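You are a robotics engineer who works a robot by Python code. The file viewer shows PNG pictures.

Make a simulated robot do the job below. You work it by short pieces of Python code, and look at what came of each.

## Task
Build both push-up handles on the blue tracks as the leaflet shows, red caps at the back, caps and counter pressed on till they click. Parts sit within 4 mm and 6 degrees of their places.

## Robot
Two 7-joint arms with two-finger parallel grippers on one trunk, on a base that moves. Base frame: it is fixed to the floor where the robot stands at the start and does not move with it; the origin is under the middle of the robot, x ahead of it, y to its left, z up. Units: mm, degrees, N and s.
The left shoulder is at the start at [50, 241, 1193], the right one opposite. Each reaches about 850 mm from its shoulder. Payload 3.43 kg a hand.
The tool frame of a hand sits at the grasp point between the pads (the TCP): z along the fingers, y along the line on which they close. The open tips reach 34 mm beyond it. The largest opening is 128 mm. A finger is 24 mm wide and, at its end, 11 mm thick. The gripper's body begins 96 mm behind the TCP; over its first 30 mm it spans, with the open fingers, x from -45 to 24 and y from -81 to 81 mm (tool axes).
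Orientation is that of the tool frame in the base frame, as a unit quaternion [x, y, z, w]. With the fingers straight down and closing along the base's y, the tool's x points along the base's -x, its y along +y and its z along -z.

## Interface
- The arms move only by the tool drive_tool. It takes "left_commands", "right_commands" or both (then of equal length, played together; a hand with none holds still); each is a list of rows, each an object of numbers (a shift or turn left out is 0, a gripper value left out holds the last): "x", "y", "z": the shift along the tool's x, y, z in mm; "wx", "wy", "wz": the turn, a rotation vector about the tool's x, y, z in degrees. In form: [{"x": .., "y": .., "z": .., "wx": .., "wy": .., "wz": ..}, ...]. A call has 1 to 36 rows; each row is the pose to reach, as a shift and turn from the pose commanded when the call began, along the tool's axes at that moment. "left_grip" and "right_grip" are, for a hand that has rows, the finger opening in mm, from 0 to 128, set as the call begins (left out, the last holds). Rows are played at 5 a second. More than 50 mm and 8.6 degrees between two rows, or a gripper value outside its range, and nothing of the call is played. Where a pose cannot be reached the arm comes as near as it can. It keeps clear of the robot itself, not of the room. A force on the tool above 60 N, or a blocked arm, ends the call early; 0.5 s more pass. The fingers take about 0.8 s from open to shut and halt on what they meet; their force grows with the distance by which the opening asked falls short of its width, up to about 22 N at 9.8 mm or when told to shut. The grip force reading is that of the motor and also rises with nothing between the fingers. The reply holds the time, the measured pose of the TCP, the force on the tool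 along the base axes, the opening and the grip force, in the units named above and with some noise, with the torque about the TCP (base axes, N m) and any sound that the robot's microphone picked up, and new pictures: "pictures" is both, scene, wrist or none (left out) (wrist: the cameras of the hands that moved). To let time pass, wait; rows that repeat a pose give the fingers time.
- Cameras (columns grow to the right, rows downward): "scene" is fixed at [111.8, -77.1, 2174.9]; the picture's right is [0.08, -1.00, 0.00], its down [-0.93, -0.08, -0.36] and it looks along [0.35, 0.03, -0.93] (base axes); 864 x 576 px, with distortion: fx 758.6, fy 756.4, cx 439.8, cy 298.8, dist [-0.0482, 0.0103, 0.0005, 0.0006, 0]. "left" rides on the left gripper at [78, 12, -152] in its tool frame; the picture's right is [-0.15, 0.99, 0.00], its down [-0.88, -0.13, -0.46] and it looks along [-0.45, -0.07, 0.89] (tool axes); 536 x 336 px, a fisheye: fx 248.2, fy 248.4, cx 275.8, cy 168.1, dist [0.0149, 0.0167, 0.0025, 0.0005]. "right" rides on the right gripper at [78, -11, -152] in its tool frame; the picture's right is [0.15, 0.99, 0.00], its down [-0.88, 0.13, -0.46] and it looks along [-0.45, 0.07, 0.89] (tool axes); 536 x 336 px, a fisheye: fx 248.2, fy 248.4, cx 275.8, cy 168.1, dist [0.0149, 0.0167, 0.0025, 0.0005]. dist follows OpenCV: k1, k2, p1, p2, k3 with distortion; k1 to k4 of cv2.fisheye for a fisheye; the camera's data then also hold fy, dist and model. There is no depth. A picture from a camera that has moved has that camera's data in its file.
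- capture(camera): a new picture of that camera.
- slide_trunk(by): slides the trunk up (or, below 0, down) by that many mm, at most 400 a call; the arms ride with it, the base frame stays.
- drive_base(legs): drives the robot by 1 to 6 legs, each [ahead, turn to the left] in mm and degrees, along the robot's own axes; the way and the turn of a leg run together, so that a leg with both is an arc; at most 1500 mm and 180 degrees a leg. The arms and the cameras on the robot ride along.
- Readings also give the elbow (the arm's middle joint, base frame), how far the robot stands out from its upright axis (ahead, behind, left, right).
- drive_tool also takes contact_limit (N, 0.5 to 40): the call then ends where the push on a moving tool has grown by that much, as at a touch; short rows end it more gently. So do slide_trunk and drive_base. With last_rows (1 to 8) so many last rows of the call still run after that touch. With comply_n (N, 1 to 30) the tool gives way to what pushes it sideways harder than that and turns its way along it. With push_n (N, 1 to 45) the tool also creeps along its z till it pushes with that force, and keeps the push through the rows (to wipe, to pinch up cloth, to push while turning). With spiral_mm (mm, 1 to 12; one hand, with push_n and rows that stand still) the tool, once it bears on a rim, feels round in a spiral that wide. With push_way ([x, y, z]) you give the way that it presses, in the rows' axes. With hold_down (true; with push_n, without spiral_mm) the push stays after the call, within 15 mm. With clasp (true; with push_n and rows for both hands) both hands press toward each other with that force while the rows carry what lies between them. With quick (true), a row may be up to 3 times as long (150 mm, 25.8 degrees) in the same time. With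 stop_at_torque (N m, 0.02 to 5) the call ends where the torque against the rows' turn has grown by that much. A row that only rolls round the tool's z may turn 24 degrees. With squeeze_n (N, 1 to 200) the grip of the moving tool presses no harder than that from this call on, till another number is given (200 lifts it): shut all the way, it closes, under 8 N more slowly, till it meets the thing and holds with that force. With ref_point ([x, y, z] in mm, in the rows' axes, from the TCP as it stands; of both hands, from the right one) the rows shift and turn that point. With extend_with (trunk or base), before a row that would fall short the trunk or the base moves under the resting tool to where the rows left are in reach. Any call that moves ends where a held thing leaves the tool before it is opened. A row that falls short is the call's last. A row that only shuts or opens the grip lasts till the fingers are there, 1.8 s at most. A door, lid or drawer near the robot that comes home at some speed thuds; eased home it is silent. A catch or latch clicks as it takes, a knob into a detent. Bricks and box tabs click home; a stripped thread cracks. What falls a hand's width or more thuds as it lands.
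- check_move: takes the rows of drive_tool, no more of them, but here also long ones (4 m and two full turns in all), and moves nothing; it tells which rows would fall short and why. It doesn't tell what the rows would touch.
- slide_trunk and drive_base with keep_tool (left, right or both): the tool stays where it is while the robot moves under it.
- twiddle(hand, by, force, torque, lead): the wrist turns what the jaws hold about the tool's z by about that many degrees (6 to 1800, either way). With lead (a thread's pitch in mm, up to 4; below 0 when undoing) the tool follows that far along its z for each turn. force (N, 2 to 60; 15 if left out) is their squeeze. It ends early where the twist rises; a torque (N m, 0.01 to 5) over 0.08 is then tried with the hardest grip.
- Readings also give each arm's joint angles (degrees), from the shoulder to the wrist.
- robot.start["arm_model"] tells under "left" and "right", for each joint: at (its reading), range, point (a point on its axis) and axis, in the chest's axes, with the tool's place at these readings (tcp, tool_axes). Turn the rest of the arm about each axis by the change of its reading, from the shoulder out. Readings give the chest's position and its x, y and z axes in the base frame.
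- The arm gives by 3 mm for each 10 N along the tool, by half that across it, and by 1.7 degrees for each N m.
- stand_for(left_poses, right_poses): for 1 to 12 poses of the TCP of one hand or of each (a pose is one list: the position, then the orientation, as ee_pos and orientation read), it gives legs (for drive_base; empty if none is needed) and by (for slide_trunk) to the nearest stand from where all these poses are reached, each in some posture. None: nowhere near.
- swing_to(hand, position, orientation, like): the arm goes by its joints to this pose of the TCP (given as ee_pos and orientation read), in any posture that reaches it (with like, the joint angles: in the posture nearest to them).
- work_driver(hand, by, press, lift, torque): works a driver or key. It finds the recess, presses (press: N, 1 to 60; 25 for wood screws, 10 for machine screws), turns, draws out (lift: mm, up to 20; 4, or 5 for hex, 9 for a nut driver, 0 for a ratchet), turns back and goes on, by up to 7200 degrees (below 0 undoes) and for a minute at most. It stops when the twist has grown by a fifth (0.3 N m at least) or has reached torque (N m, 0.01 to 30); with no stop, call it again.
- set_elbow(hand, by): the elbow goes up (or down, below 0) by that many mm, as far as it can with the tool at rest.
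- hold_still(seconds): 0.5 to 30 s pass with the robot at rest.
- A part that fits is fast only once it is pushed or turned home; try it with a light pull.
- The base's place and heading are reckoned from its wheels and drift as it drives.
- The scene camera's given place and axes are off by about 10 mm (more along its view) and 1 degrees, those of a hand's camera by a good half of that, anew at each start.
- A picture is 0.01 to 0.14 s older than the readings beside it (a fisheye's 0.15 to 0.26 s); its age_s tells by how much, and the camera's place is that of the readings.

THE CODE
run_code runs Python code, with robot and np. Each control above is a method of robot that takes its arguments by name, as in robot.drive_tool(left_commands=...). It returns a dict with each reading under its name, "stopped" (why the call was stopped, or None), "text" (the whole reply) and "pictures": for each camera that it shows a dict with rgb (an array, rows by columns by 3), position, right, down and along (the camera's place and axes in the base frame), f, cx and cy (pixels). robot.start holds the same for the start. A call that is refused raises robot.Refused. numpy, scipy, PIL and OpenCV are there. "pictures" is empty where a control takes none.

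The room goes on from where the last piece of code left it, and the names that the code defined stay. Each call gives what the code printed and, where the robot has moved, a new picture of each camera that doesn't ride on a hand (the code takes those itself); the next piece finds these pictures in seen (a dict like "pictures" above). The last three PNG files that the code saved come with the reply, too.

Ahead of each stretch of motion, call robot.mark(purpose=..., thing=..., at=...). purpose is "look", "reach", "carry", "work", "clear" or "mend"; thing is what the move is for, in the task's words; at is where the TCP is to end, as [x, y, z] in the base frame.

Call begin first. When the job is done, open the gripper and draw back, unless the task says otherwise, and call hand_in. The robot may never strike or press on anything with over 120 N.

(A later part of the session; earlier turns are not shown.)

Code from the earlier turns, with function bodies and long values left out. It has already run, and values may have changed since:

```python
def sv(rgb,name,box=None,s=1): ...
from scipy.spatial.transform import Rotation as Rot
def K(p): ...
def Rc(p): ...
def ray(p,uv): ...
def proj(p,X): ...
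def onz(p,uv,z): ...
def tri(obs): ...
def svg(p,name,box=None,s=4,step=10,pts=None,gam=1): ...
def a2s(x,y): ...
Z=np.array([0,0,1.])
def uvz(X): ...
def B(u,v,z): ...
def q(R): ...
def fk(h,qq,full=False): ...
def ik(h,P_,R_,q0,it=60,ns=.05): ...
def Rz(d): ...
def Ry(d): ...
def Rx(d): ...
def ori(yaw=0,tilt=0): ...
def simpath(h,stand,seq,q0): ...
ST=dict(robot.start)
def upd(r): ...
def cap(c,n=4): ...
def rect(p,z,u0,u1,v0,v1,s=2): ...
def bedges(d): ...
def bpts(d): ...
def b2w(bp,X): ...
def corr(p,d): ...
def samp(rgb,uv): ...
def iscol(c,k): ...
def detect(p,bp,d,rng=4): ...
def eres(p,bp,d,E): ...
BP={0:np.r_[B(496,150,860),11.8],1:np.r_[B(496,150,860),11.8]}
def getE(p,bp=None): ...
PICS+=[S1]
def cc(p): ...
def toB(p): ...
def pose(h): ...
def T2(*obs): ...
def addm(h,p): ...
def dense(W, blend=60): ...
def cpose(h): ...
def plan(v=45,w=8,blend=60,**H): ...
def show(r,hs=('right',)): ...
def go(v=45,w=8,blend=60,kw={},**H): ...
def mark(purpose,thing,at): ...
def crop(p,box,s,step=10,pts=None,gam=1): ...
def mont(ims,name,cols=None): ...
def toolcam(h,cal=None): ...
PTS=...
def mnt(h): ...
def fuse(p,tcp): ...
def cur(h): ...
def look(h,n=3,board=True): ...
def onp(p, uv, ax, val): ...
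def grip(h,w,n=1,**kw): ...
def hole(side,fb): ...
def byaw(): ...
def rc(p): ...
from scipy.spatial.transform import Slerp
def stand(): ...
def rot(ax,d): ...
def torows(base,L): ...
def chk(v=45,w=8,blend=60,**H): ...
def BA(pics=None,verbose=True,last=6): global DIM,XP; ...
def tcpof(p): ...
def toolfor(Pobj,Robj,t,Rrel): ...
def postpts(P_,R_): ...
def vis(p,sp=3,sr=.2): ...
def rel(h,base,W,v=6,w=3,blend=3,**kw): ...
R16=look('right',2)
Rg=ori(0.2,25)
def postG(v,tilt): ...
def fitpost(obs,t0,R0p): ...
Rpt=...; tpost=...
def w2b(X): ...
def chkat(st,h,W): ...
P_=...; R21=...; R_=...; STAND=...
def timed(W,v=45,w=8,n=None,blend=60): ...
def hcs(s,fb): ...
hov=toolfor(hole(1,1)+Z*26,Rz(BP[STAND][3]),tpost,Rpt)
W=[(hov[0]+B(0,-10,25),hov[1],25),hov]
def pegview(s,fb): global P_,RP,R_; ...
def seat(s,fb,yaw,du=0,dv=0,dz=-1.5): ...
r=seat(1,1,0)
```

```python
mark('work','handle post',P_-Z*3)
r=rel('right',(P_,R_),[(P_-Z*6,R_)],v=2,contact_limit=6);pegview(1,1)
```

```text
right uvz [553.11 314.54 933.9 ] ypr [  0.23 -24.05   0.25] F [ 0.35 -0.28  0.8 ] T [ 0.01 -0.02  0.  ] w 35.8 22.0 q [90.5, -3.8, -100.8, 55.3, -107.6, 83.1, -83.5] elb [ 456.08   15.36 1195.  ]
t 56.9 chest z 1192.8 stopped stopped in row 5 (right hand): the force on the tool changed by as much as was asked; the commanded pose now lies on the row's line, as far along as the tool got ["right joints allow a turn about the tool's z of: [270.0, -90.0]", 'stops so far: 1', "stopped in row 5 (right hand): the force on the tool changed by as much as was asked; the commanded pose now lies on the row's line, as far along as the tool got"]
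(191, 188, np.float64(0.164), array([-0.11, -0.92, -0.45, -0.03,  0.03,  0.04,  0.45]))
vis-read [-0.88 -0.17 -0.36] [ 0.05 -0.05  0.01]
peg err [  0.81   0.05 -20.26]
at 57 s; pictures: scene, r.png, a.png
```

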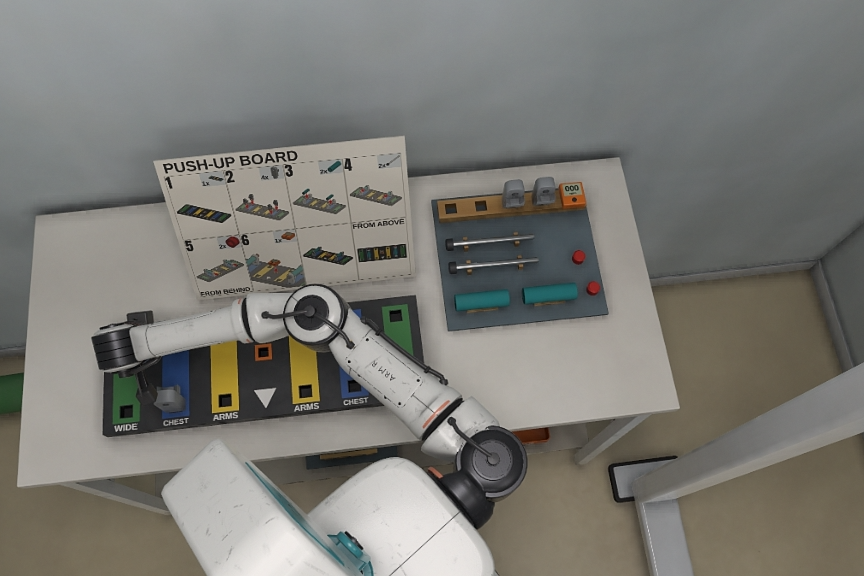

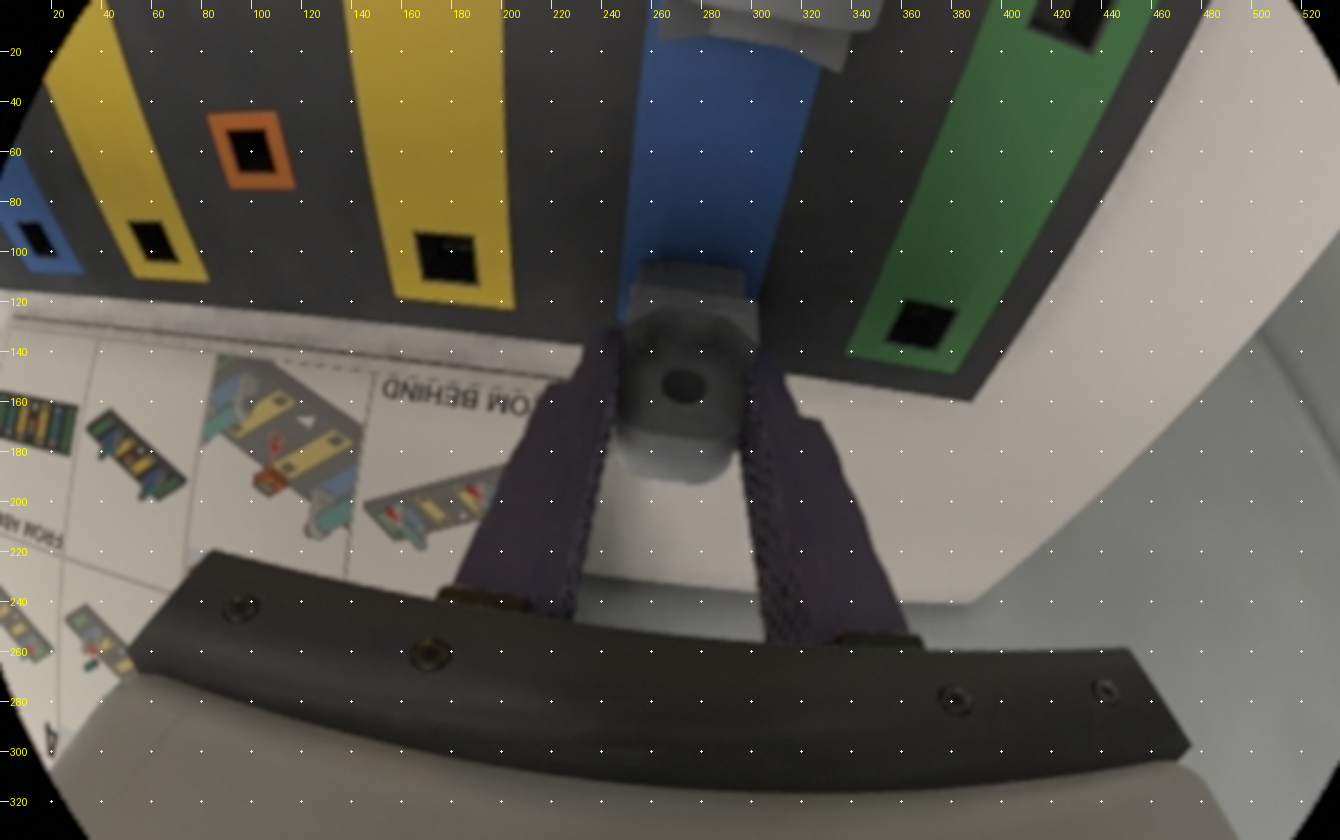

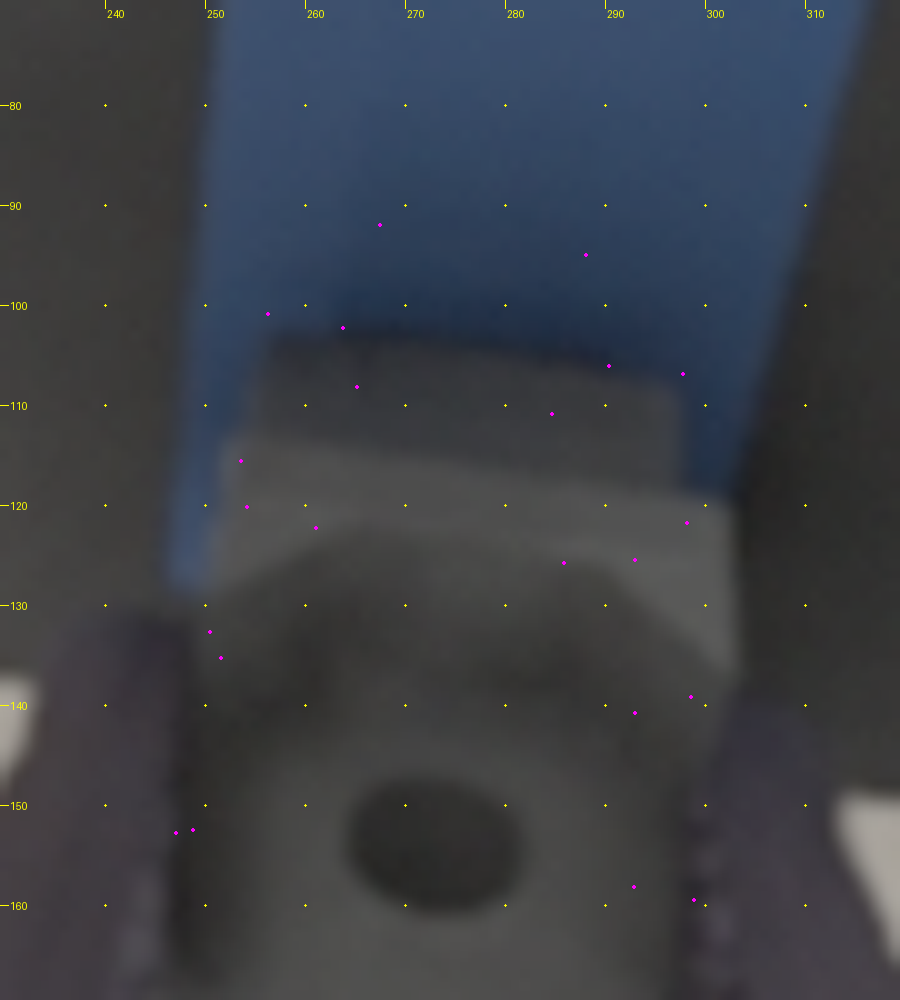

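```python
print('pin hole',onp(RP,[(273.1,154.2)],0,uvz(hole(1,1))[0]-11),uvz(hole(1,1)))
PICS[-3]['sig']=4;PICS[-2]['sig']=2
BA(last=4)
def S1toW(u,v,z): return b2w(BP[STAND],(B(u,v,z)-BP[1][:3])@Rz(BP[1][3]))
mark('clear','handle post',P_-R_[:,2]*55)
grip('right',44)
Rg=ori(0.3,25);v3=uvz(S1toW(774,-345.2,924))[1]
G=postG(v3,25);pre=G-Rg[:,2]*50
P0,R0_=cur('right')
W=[(P0-R0_[:,2]*75,R0_,25),(B(570,-150,1015),Rg),(pre-Rg[:,2]*22,Rg,20),(pre,Rg)]
if chk(right=W):
    mark('reach','handle post',pre)
    r=go(right=W)
    R23=look('right',3,False)
    svg(R23,'r.png',(100,40,400,230),5,10,proj(cc(R23),[B(763.1,v3,923.7)]),.7)
```

```text
pin hole [[548.89 314.95 922.97]] [559.89 315.11 866.07]
cost 386.4 fing [-0.15  0.15  1.07 -0.71]
left [-1.95  8.12  1.42  0.32  0.7   0.05] [0.21 0.31 0.45 0.05 0.03 0.04]
right [ 1.26 -0.01  4.46 -0.13  0.55 -0.18] [0.21 0.2  0.43 0.03 0.04 0.03]
dim [ 72.06 160.1  248.26  23.88  83.03  62.51  11.39  20.01   9.05  14.99]
bp [499.22 154.64 866.08  12.26] 0.2923609387144259 [0.42 0.35 0.06]
right 289 [ 0.13  0.12  0.3  -0.01 -0.03  0.    0.4 ]
right 197 [-0.66  2.6  -1.46 -0.07 -0.07 -0.03  0.42]
right 187 [-0.42  0.21 -0.75 -0.06  0.07  0.08  0.42]
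right 188 [-0.01 -0.39  0.06  0.01  0.01  0.04  0.42]
right uvz [553.01 314.56 933.9 ] ypr [  0.23 -24.05   0.25] F [-0.42 -0.53  0.3 ] T [-0.02  0.   -0.01] w 44.2 0.0 q [90.5, -3.8, -100.8, 55.3, -107.6, 83.1, -83.5] elb [ 456.08   15.36 1195.  ]
t 57.7 chest z 1192.9 stopped None ["right joints allow a turn about the tool's z of: [270.0, -90.0]", 'stops so far: 1']
22 every row is in reach
right uvz [ 742.87 -341.94  979.9 ] ypr [  0.06 -24.87   0.09] F [ 0.4   0.43 -0.9 ] T [ 0.03  0.01 -0.01] w 44.2 0.0 q [103.1, 101.0, -100.4, 94.4, -104.4, 70.9, -149.8] elb [ 369.51 -468.46 1182.  ]
t 62.3 chest z 1193.2 stopped None ["right joints allow a turn about the tool's z of: [320.0, -20.0]", 'stops so far: 1']
at 62 s; pictures: scene, r.png
```

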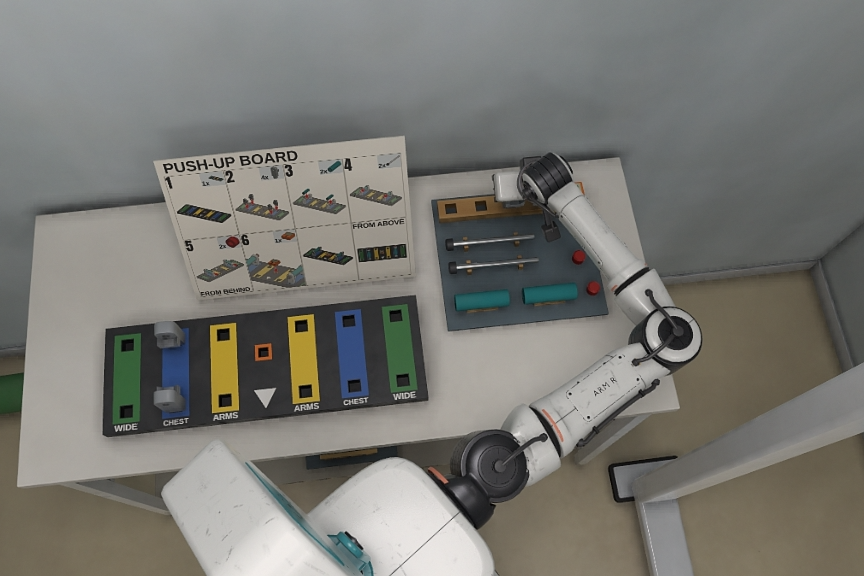

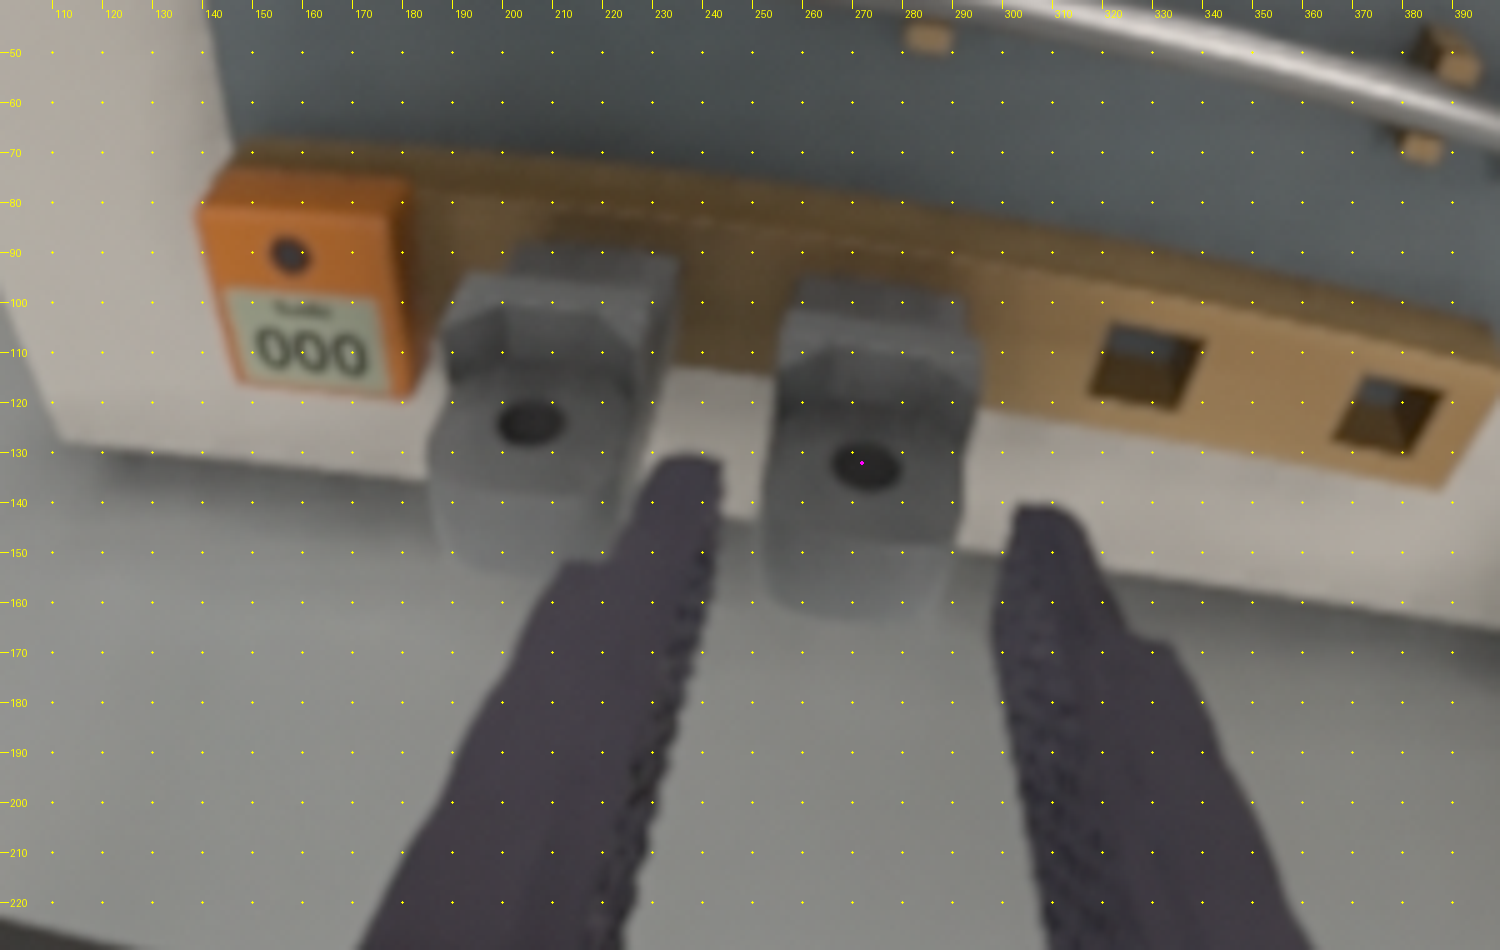

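```python
PTS['btn'].append((R23,(157.6,90.5)));PTS['cr2'].append((R23,(285.3,47)));PTS['cr3'].append((R23,(391.3,53)));PTS['cr4'].append((R23,(383.8,69)));PTS['h3'].append((R23,(272.9,132.9)));R23['sig']=3
h=onp(R23,[(272.9,132.9),(205.7,124)],2,924);print(h);v4=h[1,1]
G=B(h[0,0]+11-16*np.tan(np.radians(25)),h[0,1],935)
mark('reach','handle post',G)
r=rel('right',R23['tcp'],[(G,Rg)],v=14)
if not r['stopped'] and np.linalg.norm(ST['right_contact_force'])<4:
    R24=look('right',3,False)
    grip('right',0)
    R25=look('right',3,False)
    hov=toolfor(hole(-1,1)+Z*23,Rz(BP[STAND][3]),tpost,Rpt)
    W=[(G+Z*55,Rg,18),(B(600,-190,990),Rg),(hov[0]+B(0,-12,25),hov[1],25),hov]
    if 34<ST['right_width']<37 and chk(right=W):
        mark('carry','handle post',hov[0])
        r=go(v=35,right=W);pegview(-1,1)
        mont([crop(p,(220,80,330,210),5,gam=.6) for p in (R24,R25,RP)],'l.png')
```

```text
[[ 763.5  -341.62  924.  ]
 [ 763.41 -401.73  924.  ]]
right uvz [ 767.96 -342.17  936.8 ] ypr [  0.06 -24.87   0.09] F [ 0.88 -0.18 -0.5 ] T [-0.03  0.06 -0.01] w 44.2 0.1 q [98.7, 96.4, -105.3, 87.3, -102.7, 61.1, -150.3] elb [ 393.8  -457.81 1187.4 ]
t 63.9 chest z 1193.2 stopped None ["right joints allow a turn about the tool's z of: [320.0, -20.0]", 'stops so far: 1']
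right uvz [ 767.78 -342.04  936.8 ] ypr [  0.21 -24.85  -0.06] F [-0.02  0.41  0.3 ] T [-0.02 -0.03  0.04] w 35.7 22.1 q [98.6, 96.3, -105.3, 87.4, -102.9, 61.2, -150.2] elb [ 393.8  -457.81 1187.4 ]
t 65.1 chest z 1193.2 stopped None ["right joints allow a turn about the tool's z of: [320.0, -20.0]", 'stops so far: 1']
15 every row is in reach
right uvz [551.15  -6.34 957.9 ] ypr [  0.46 -24.56   0.39] F [-0.18  0.14 -0.7 ] T [0.02 0.03 0.  ] w 35.7 21.6 q [99.2, 58.5, -104.7, 130.0, -114.5, 88.4, -72.4] elb [ 515.99 -301.8  1212.  ]
t 68.8 chest z 1192.5 stopped None ["right joints allow a turn about the tool's z of: [250.0, -100.0]", 'stops so far: 1']
(198, 196, np.float64(0.167), array([-2.46,  1.11, -0.4 , -0.03, -0.27,  0.02,  0.43]))
vis-read [ 0.9  -3.09  1.32] [-0.13 -0.06 -0.21]
peg err [-1.23 -4.23  6.11]
at 69 s; pictures: scene, r.png, a.png, l.png
```

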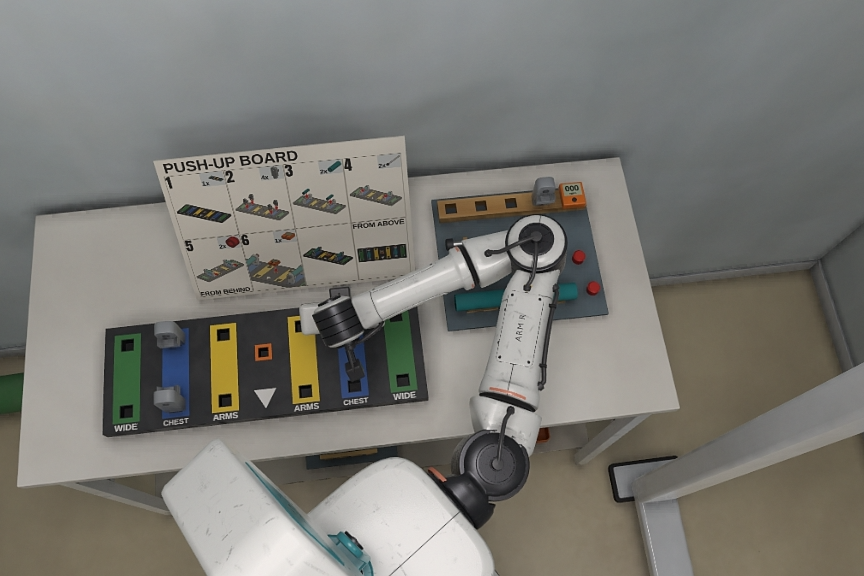

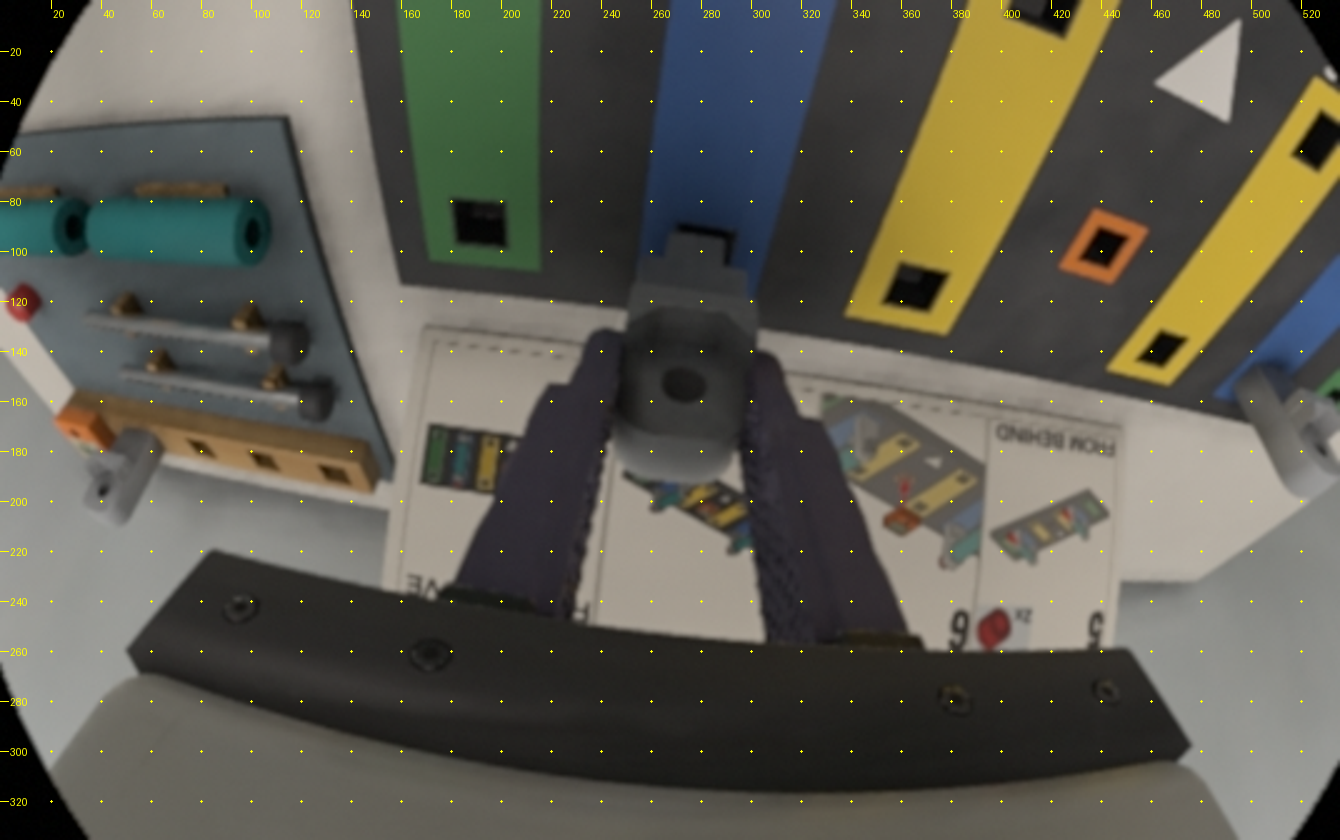

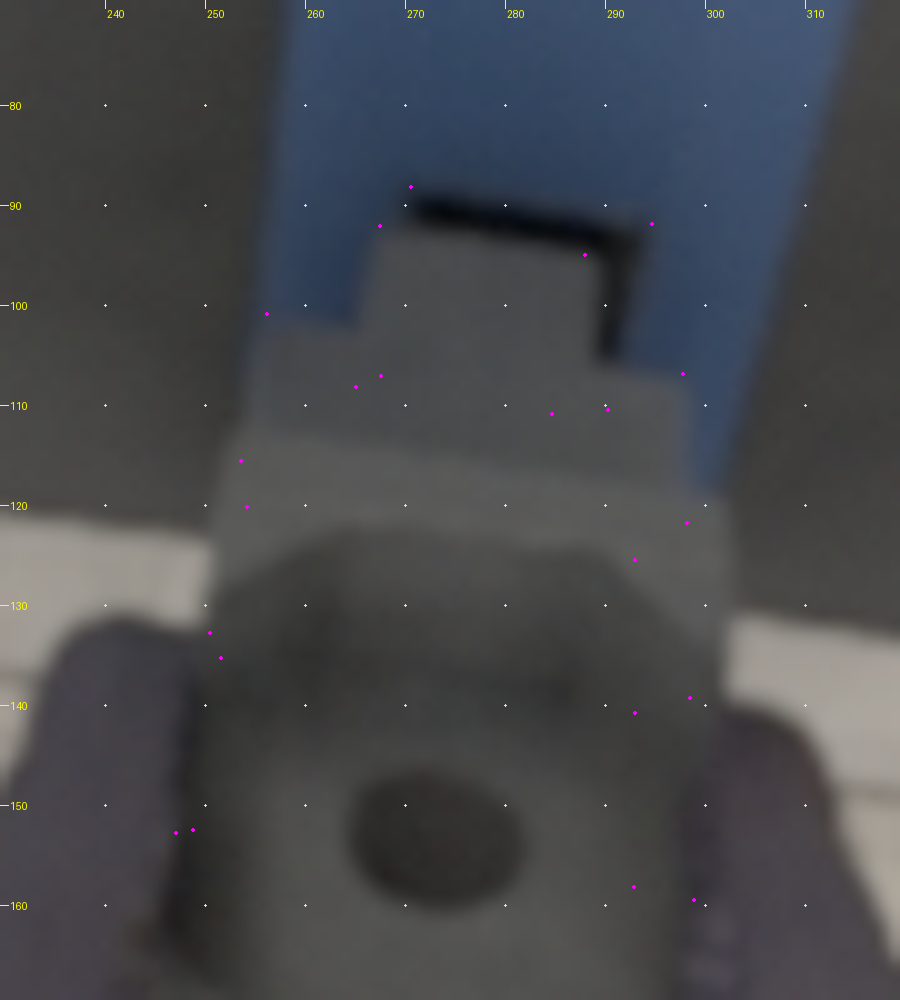

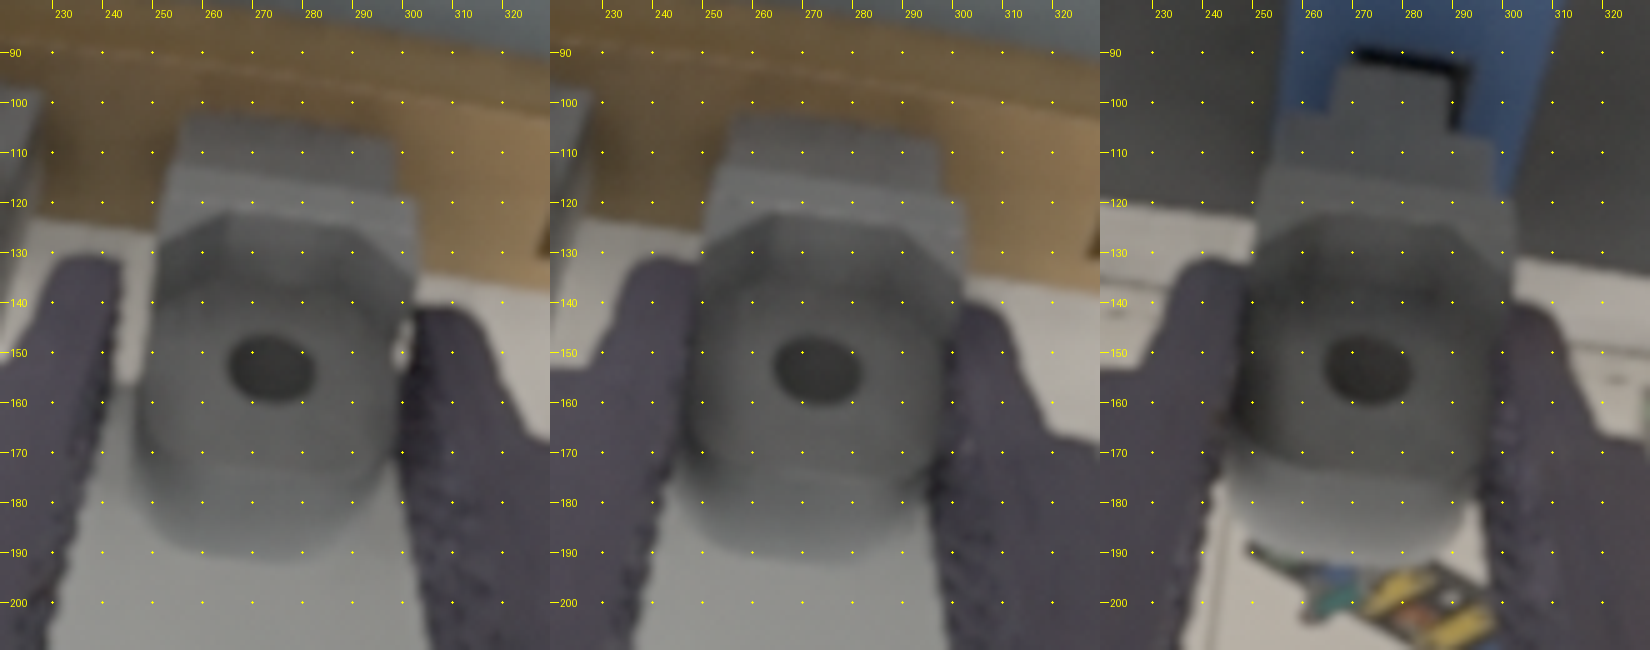

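```python
RP['sig']=5
Pt,Rt=toolfor(hole(-1,1)+B(.4,.5,20),Rz(BP[STAND][3]),tpost,Rpt)
mark('carry','handle post',Pt)
r=rel('right',RP['tcp'],[(Pt,Rt)],v=3);pegview(-1,1)
e=uvz(P_+R_@(tpost+Rpt@[0,0,-18])-hole(-1,1))
if np.hypot(e[0],e[1])<2.5:
    r=seat(-1,1,0,du=.4,dz=-6);pegview(-1,1)
```

```text
right uvz [555.76  -6.79 955.  ] ypr [ -0.19 -24.07   0.58] F [ 0.42  1.04 -0.2 ] T [0.   0.01 0.  ] w 35.7 22.2 q [98.9, 58.3, -104.7, 128.7, -114.1, 87.8, -72.9] elb [ 516.61 -302.23 1217.3 ]
t 69.9 chest z 1192.5 stopped None ["right joints allow a turn about the tool's z of: [250.0, -100.0]", 'stops so far: 1']
(185, 183, np.float64(0.151), array([-0.  , -0.25,  0.4 ,  0.06, -0.1 , -0.05,  0.44]))
vis-read [ 0.15 -0.32 -0.57] [-0.11  0.04 -0.04]
peg err [ 0.8 -0.9  1.6]
right uvz [556.51  -5.62 933.2 ] ypr [ -0.02 -24.31   0.4 ] F [ 0.5  -1.02  0.1 ] T [-0.14 -0.04  0.05] w 35.7 21.7 q [95.9, 57.5, -106.1, 128.1, -117.9, 86.2, -71.4] elb [ 518.91 -297.09 1207.  ]
t 72.0 chest z 1192.5 stopped stopped in row 8 (right hand): the force on the tool changed by as much as was asked; the commanded pose now lies on the row's line, as far along as the tool got ["right joints allow a turn about the tool's z of: [250.0, -110.0]", 'stops so far: 1', "stopped in row 8 (right hand): the force on the tool changed by as much as was asked; the commanded pose now lies on the row's line, as far along as the tool got"]
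(178, 172, np.float64(0.162), array([ 1.86, -1.18, -0.05, -0.19, -0.39, -0.38,  0.46]))
vis-read [-0.31  0.64 -0.56] [-0.49 -0.17 -0.04]
peg err [  1.89   0.05 -20.62]
at 72 s; pictures: scene, r.png, a.png
```

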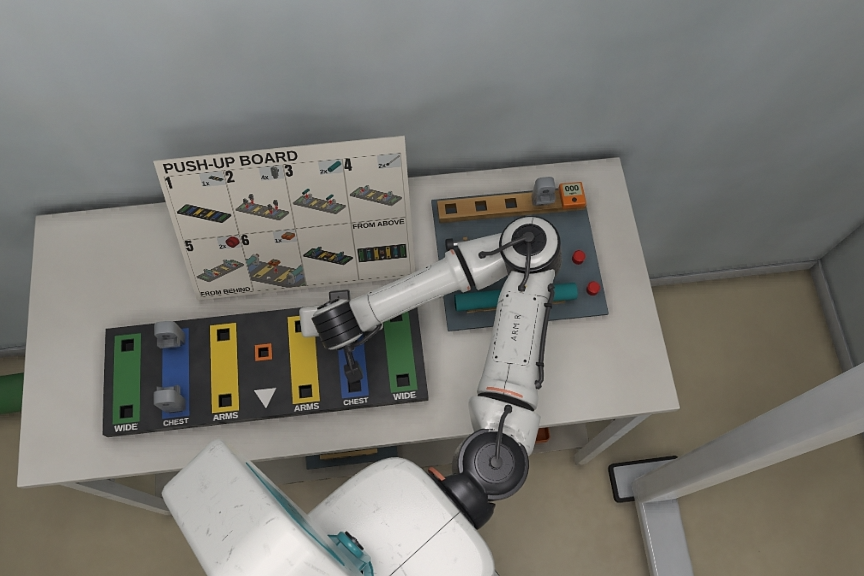

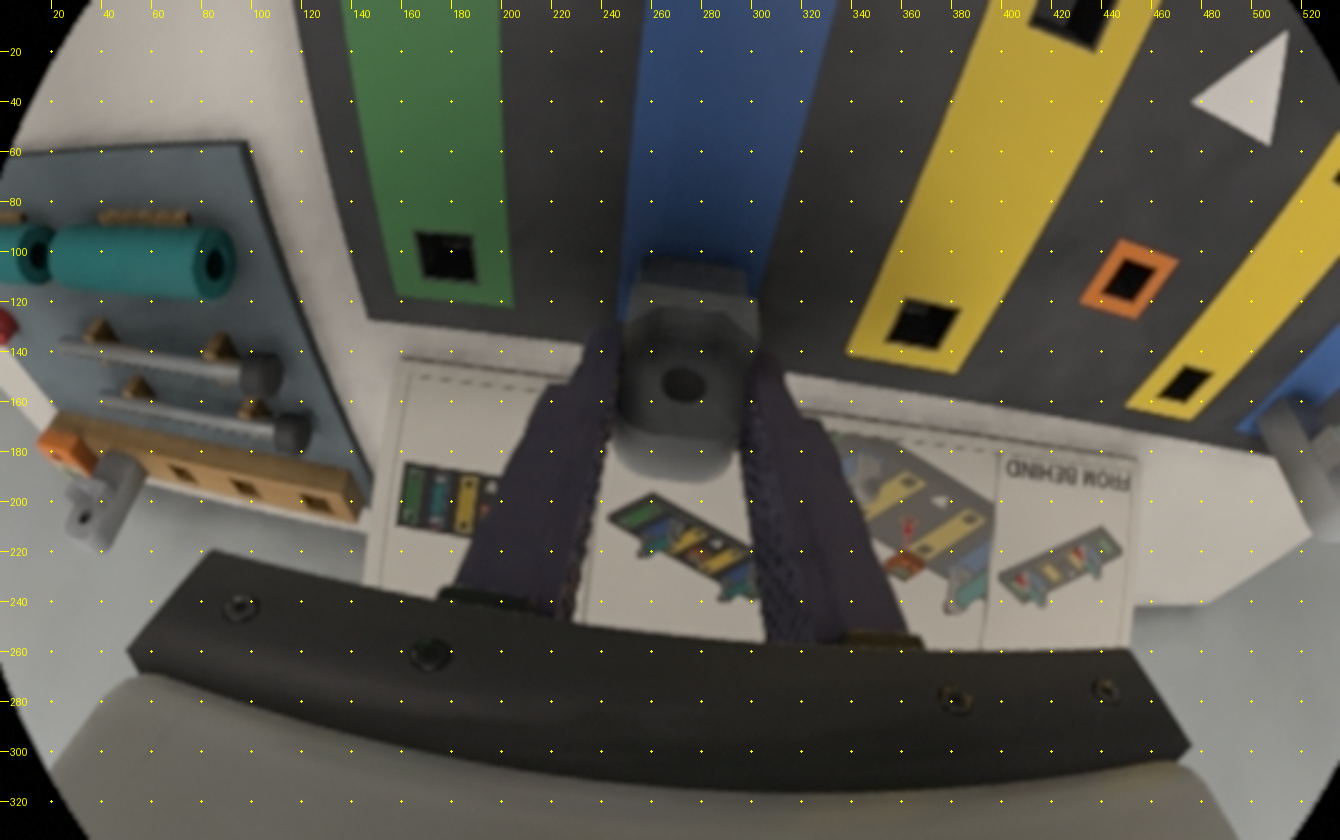

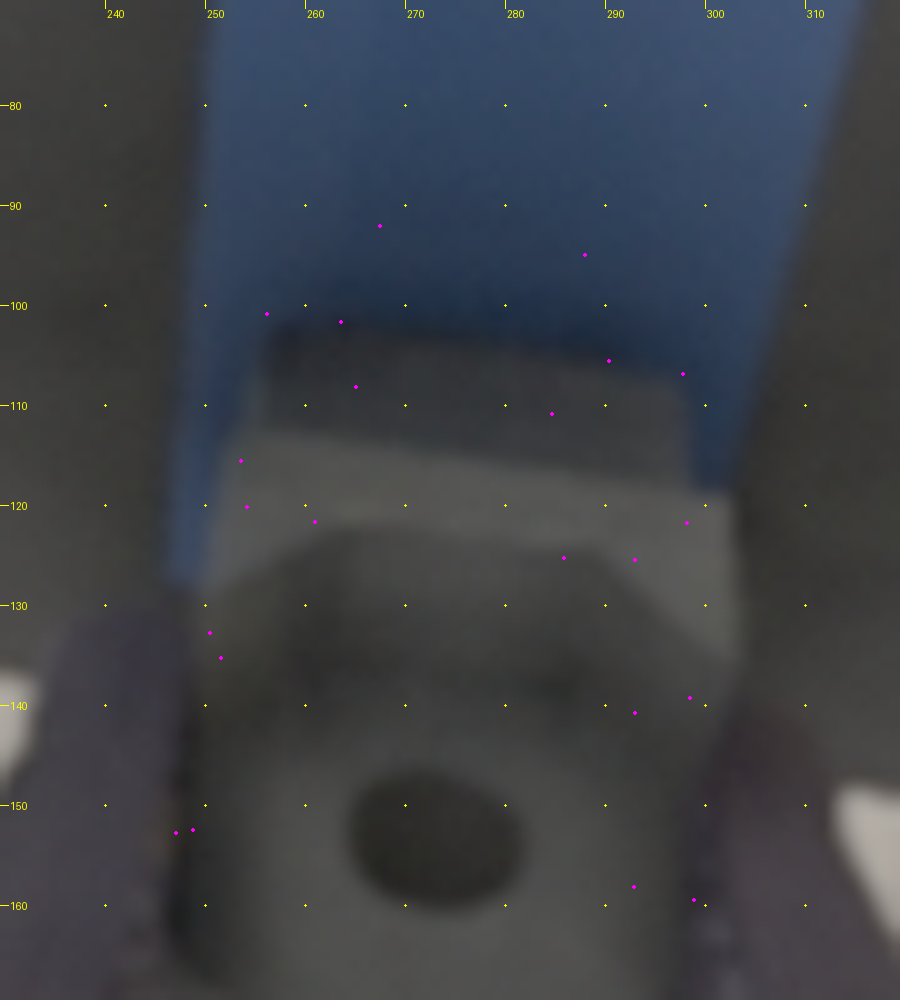

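```python
def timed(W,v=45,w=8,n=None,blend=60):
    D=dense(W,blend);Pp=np.array([d[0] for d in D]);Rr=Rot.from_matrix([d[1] for d in D])
    ds=np.maximum(np.linalg.norm(np.diff(Pp,axis=0),axis=1)/v,np.degrees((Rr[1:]*Rr[:-1].inv()).magnitude())/w)+1e-7
    s=np.r_[0,np.cumsum(ds)]
    tail=[.008,.05,.15,.35,.7,1] if v>20 else ([.03,.3,.7,1] if v>7 else [.3,.7,1])
    def prof(n):
        k=np.arange(n);return np.minimum(np.minimum(1,(k+1)/2.5),np.interp(n-k,np.arange(len(tail))+1,tail))
    if n is None:
        n=2
        while prof(n).sum()<s[-1]: n+=1
    sp=prof(n);ss=np.clip(np.cumsum(sp)/sp.sum()*s[-1],0,s[-1])
    return list(zip(np.array([np.interp(ss,s,Pp[:,i]) for i in range(3)]).T,Slerp(s,Rr)(ss).as_matrix()))
RP['sig']=4
mark('clear','handle post',P_-R_[:,2]*55)
grip('right',44)
R26=look('right',3);vis(R26);print('pin hole',onp(R26,[(273.1,153.8)],0,uvz(hole(-1,1))[0]-11),uvz(hole(-1,1)))
G=postG(v4,25);pre=G-Rg[:,2]*50
P0,R0_=cur('right')
W=[(P0-R0_[:,2]*75,R0_,25),(B(590,-190,1015),Rg),(pre-Rg[:,2]*25,Rg,20),(pre,Rg)]
if chk(right=W):
    mark('reach','handle post',pre)
    r=go(right=W)
    R27=look('right',3,False)
    svg(R27,'r.png',(100,40,400,230),5,10,proj(cc(R27),[B(763.1,v4,923.7)]),.7)
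    svg(R26,'a.png',(220,80,330,210),5,gam=.6)
```

```text
right uvz [554.42  -4.37 932.8 ] ypr [ -0.22 -24.34   0.8 ] F [ 0.64 -0.34  0.  ] T [-0.03  0.01  0.02] w 43.7 0.0 q [95.8, 57.6, -106.1, 128.4, -118.2, 86.0, -71.0] elb [ 519.28 -295.33 1208.8 ]
t 72.9 chest z 1192.5 stopped None ["right joints allow a turn about the tool's z of: [250.0, -110.0]", 'stops so far: 1']
(179, 173, np.float64(0.159), array([ 0.49, -0.23,  0.26, -0.15, -0.05, -0.13,  0.45]))
vis-read [ 0.48  0.4  -0.06] [-0.11 -0.09  0.06]
pin hole [[552.02  -3.32 922.16]] [563.02  -4.95 866.08]
17 every row is in reach
right uvz [ 746.29 -403.85  982.7 ] ypr [  0.48 -24.95  -0.25] F [-0.53 -0.6  -0.5 ] T [-0.02 -0.01 -0.01] w 43.7 0.0 q [108.2, 104.3, -102.1, 86.8, -102.5, 71.5, -161.7] elb [ 356.82 -475.42 1170.6 ]
t 76.5 chest z 1193.1 stopped None ["right joints allow a turn about the tool's z of: [330.0, -10.0]", 'stops so far: 1']
at 77 s; pictures: scene, r.png, a.png
```

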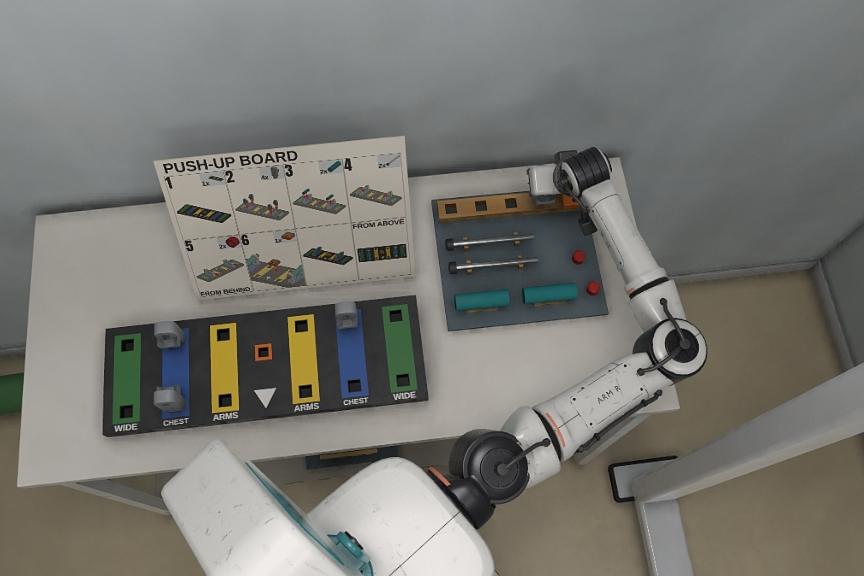

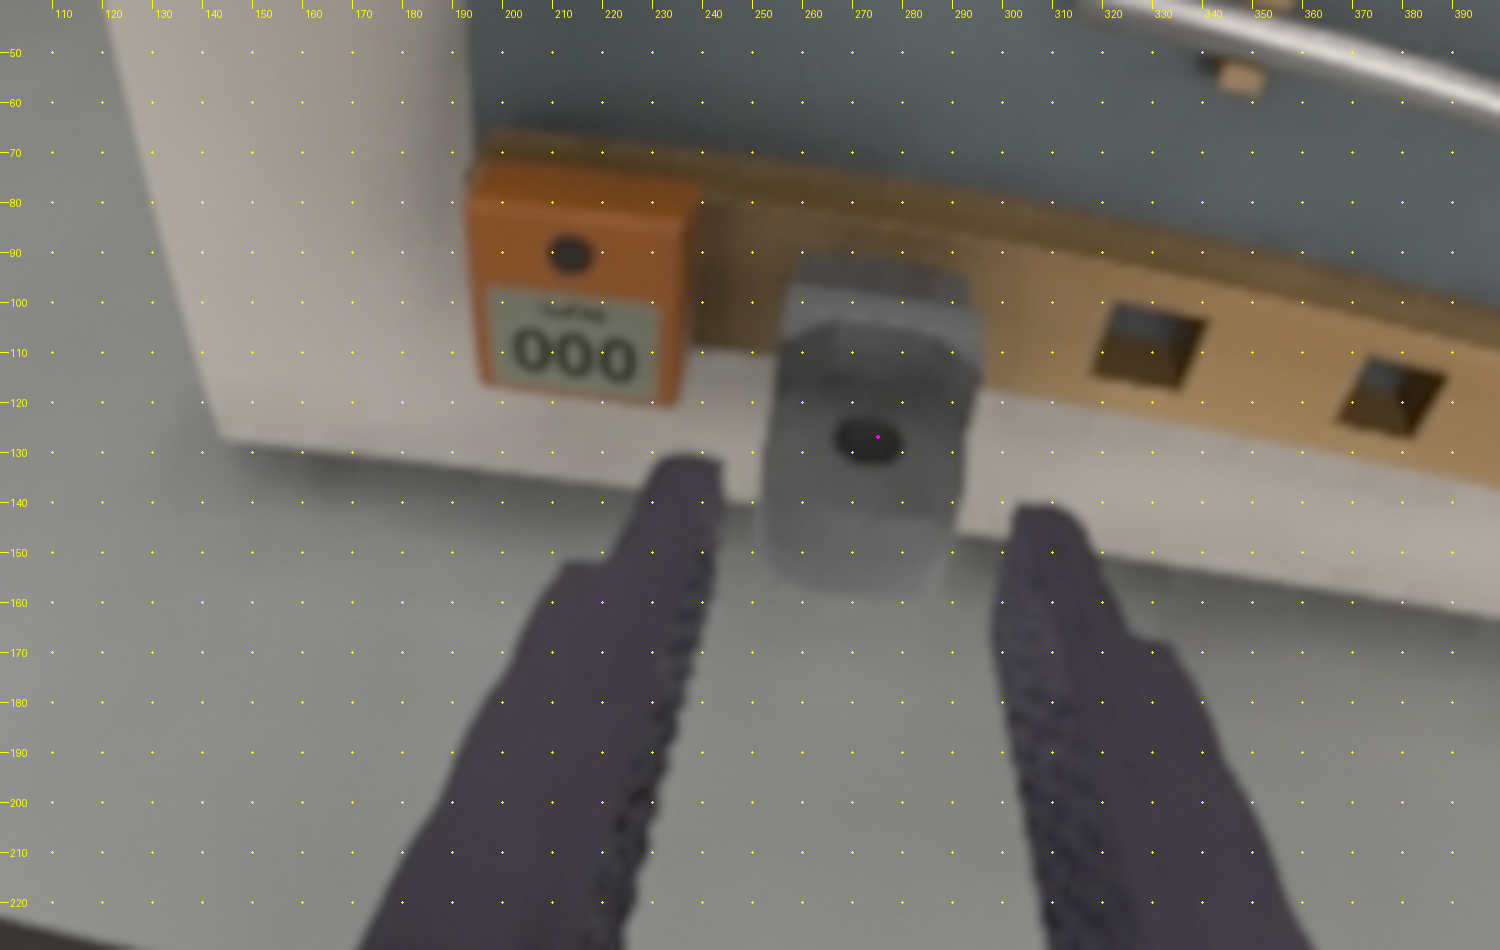

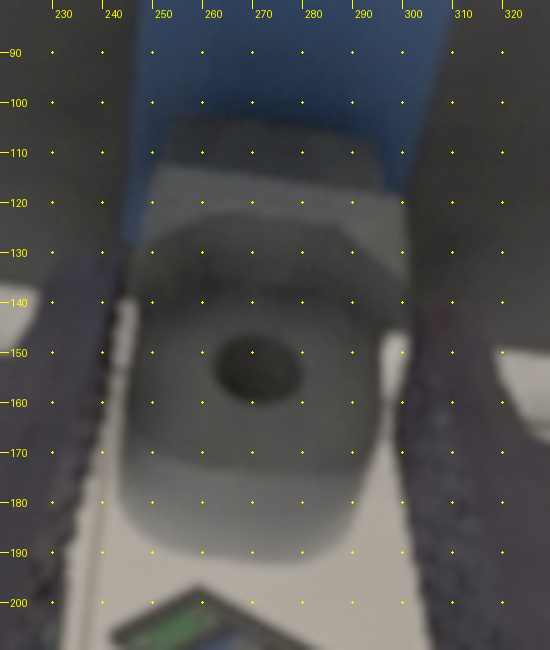

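```python
PTS['btn'].append((R27,(213.5,90.4)));PTS['cr2'].append((R27,(347.8,55)));R27['sig']=3
h=onp(R27,[(273.1,127.8)],2,924);print(h)
G=B(h[0,0]+11-16*np.tan(np.radians(25))-.5,(h[0,1]+v4)/2,935)
mark('reach','handle post',G)
r=rel('right',R27['tcp'],[(G,Rg)],v=14)
Rpt=Rpt@Rx(.7);tpost=tpost+Rpt@[0,-.1,0]
if not r['stopped'] and np.linalg.norm(ST['right_contact_force'])<4:
    R28=look('right',3,False)
    grip('right',0)
    R29=look('right',3,False)
    hov=toolfor(hole(-1,-1)+Z*23,Rz(BP[STAND][3]+180),tpost,Rpt)
    W=[(G+Z*55,Rg,18),(B(570,-230,990),ori(-95,20)),(hov[0]+B(0,-8,25),hov[1],25),hov]
    if 34<ST['right_width']<37 and chk(right=W):
        mark('carry','handle post',hov[0])
        r=go(v=35,right=W);pegview(-1,-1)
        mont([crop(p,(220,80,330,210),5,gam=.6) for p in (R28,R29,RP)],'l.png')
```

```text
[[ 764.24 -403.4   924.  ]]
right uvz [ 767.38 -402.63  935.1 ] ypr [  0.6  -24.94  -0.28] F [-0.66  0.75  0.2 ] T [0.03 0.03 0.01] w 43.7 0.1 q [104.0, 100.2, -108.9, 81.0, -99.4, 60.7, -161.8] elb [ 375.09 -462.78 1177.2 ]
t 78.2 chest z 1193.1 stopped None ["right joints allow a turn about the tool's z of: [330.0, -10.0]", 'stops so far: 1']
right uvz [ 767.26 -402.71  934.8 ] ypr [  0.55 -24.86  -0.02] F [-0.19  1.06 -0.2 ] T [0.02 0.03 0.04] w 35.7 21.6 q [104.0, 100.2, -108.9, 80.9, -99.3, 60.7, -161.9] elb [ 375.09 -462.78 1177.2 ]
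t 79.7 chest z 1193.1 stopped None ["right joints allow a turn about the tool's z of: [330.0, -10.0]", 'stops so far: 1']
29 every row is in reach
right uvz [446.95  -4.39 960.3 ] ypr [-179.53  -24.13   -0.28] F [-0.78  0.16 -1.5 ] T [-0.01 -0.02  0.  ] w 35.7 21.7 q [98.3, 59.0, -103.2, 113.1, -64.3, 83.9, 85.3] elb [ 516.35 -304.94 1215.3 ]
t 85.8 chest z 1192.2 stopped None ["right joints allow a turn about the tool's z of: [90.0, -260.0]", 'stops so far: 1']
(151, 147, np.float64(0.168), array([ 0.92,  1.13,  1.21,  0.08, -0.01,  0.14,  0.42]))
vis-read [-1.35 -1.1  -0.12] [-0.08 -0.06 -0.11]
peg err [-0.18  0.81  6.82]
at 86 s; pictures: scene, r.png, a.png, l.png
```

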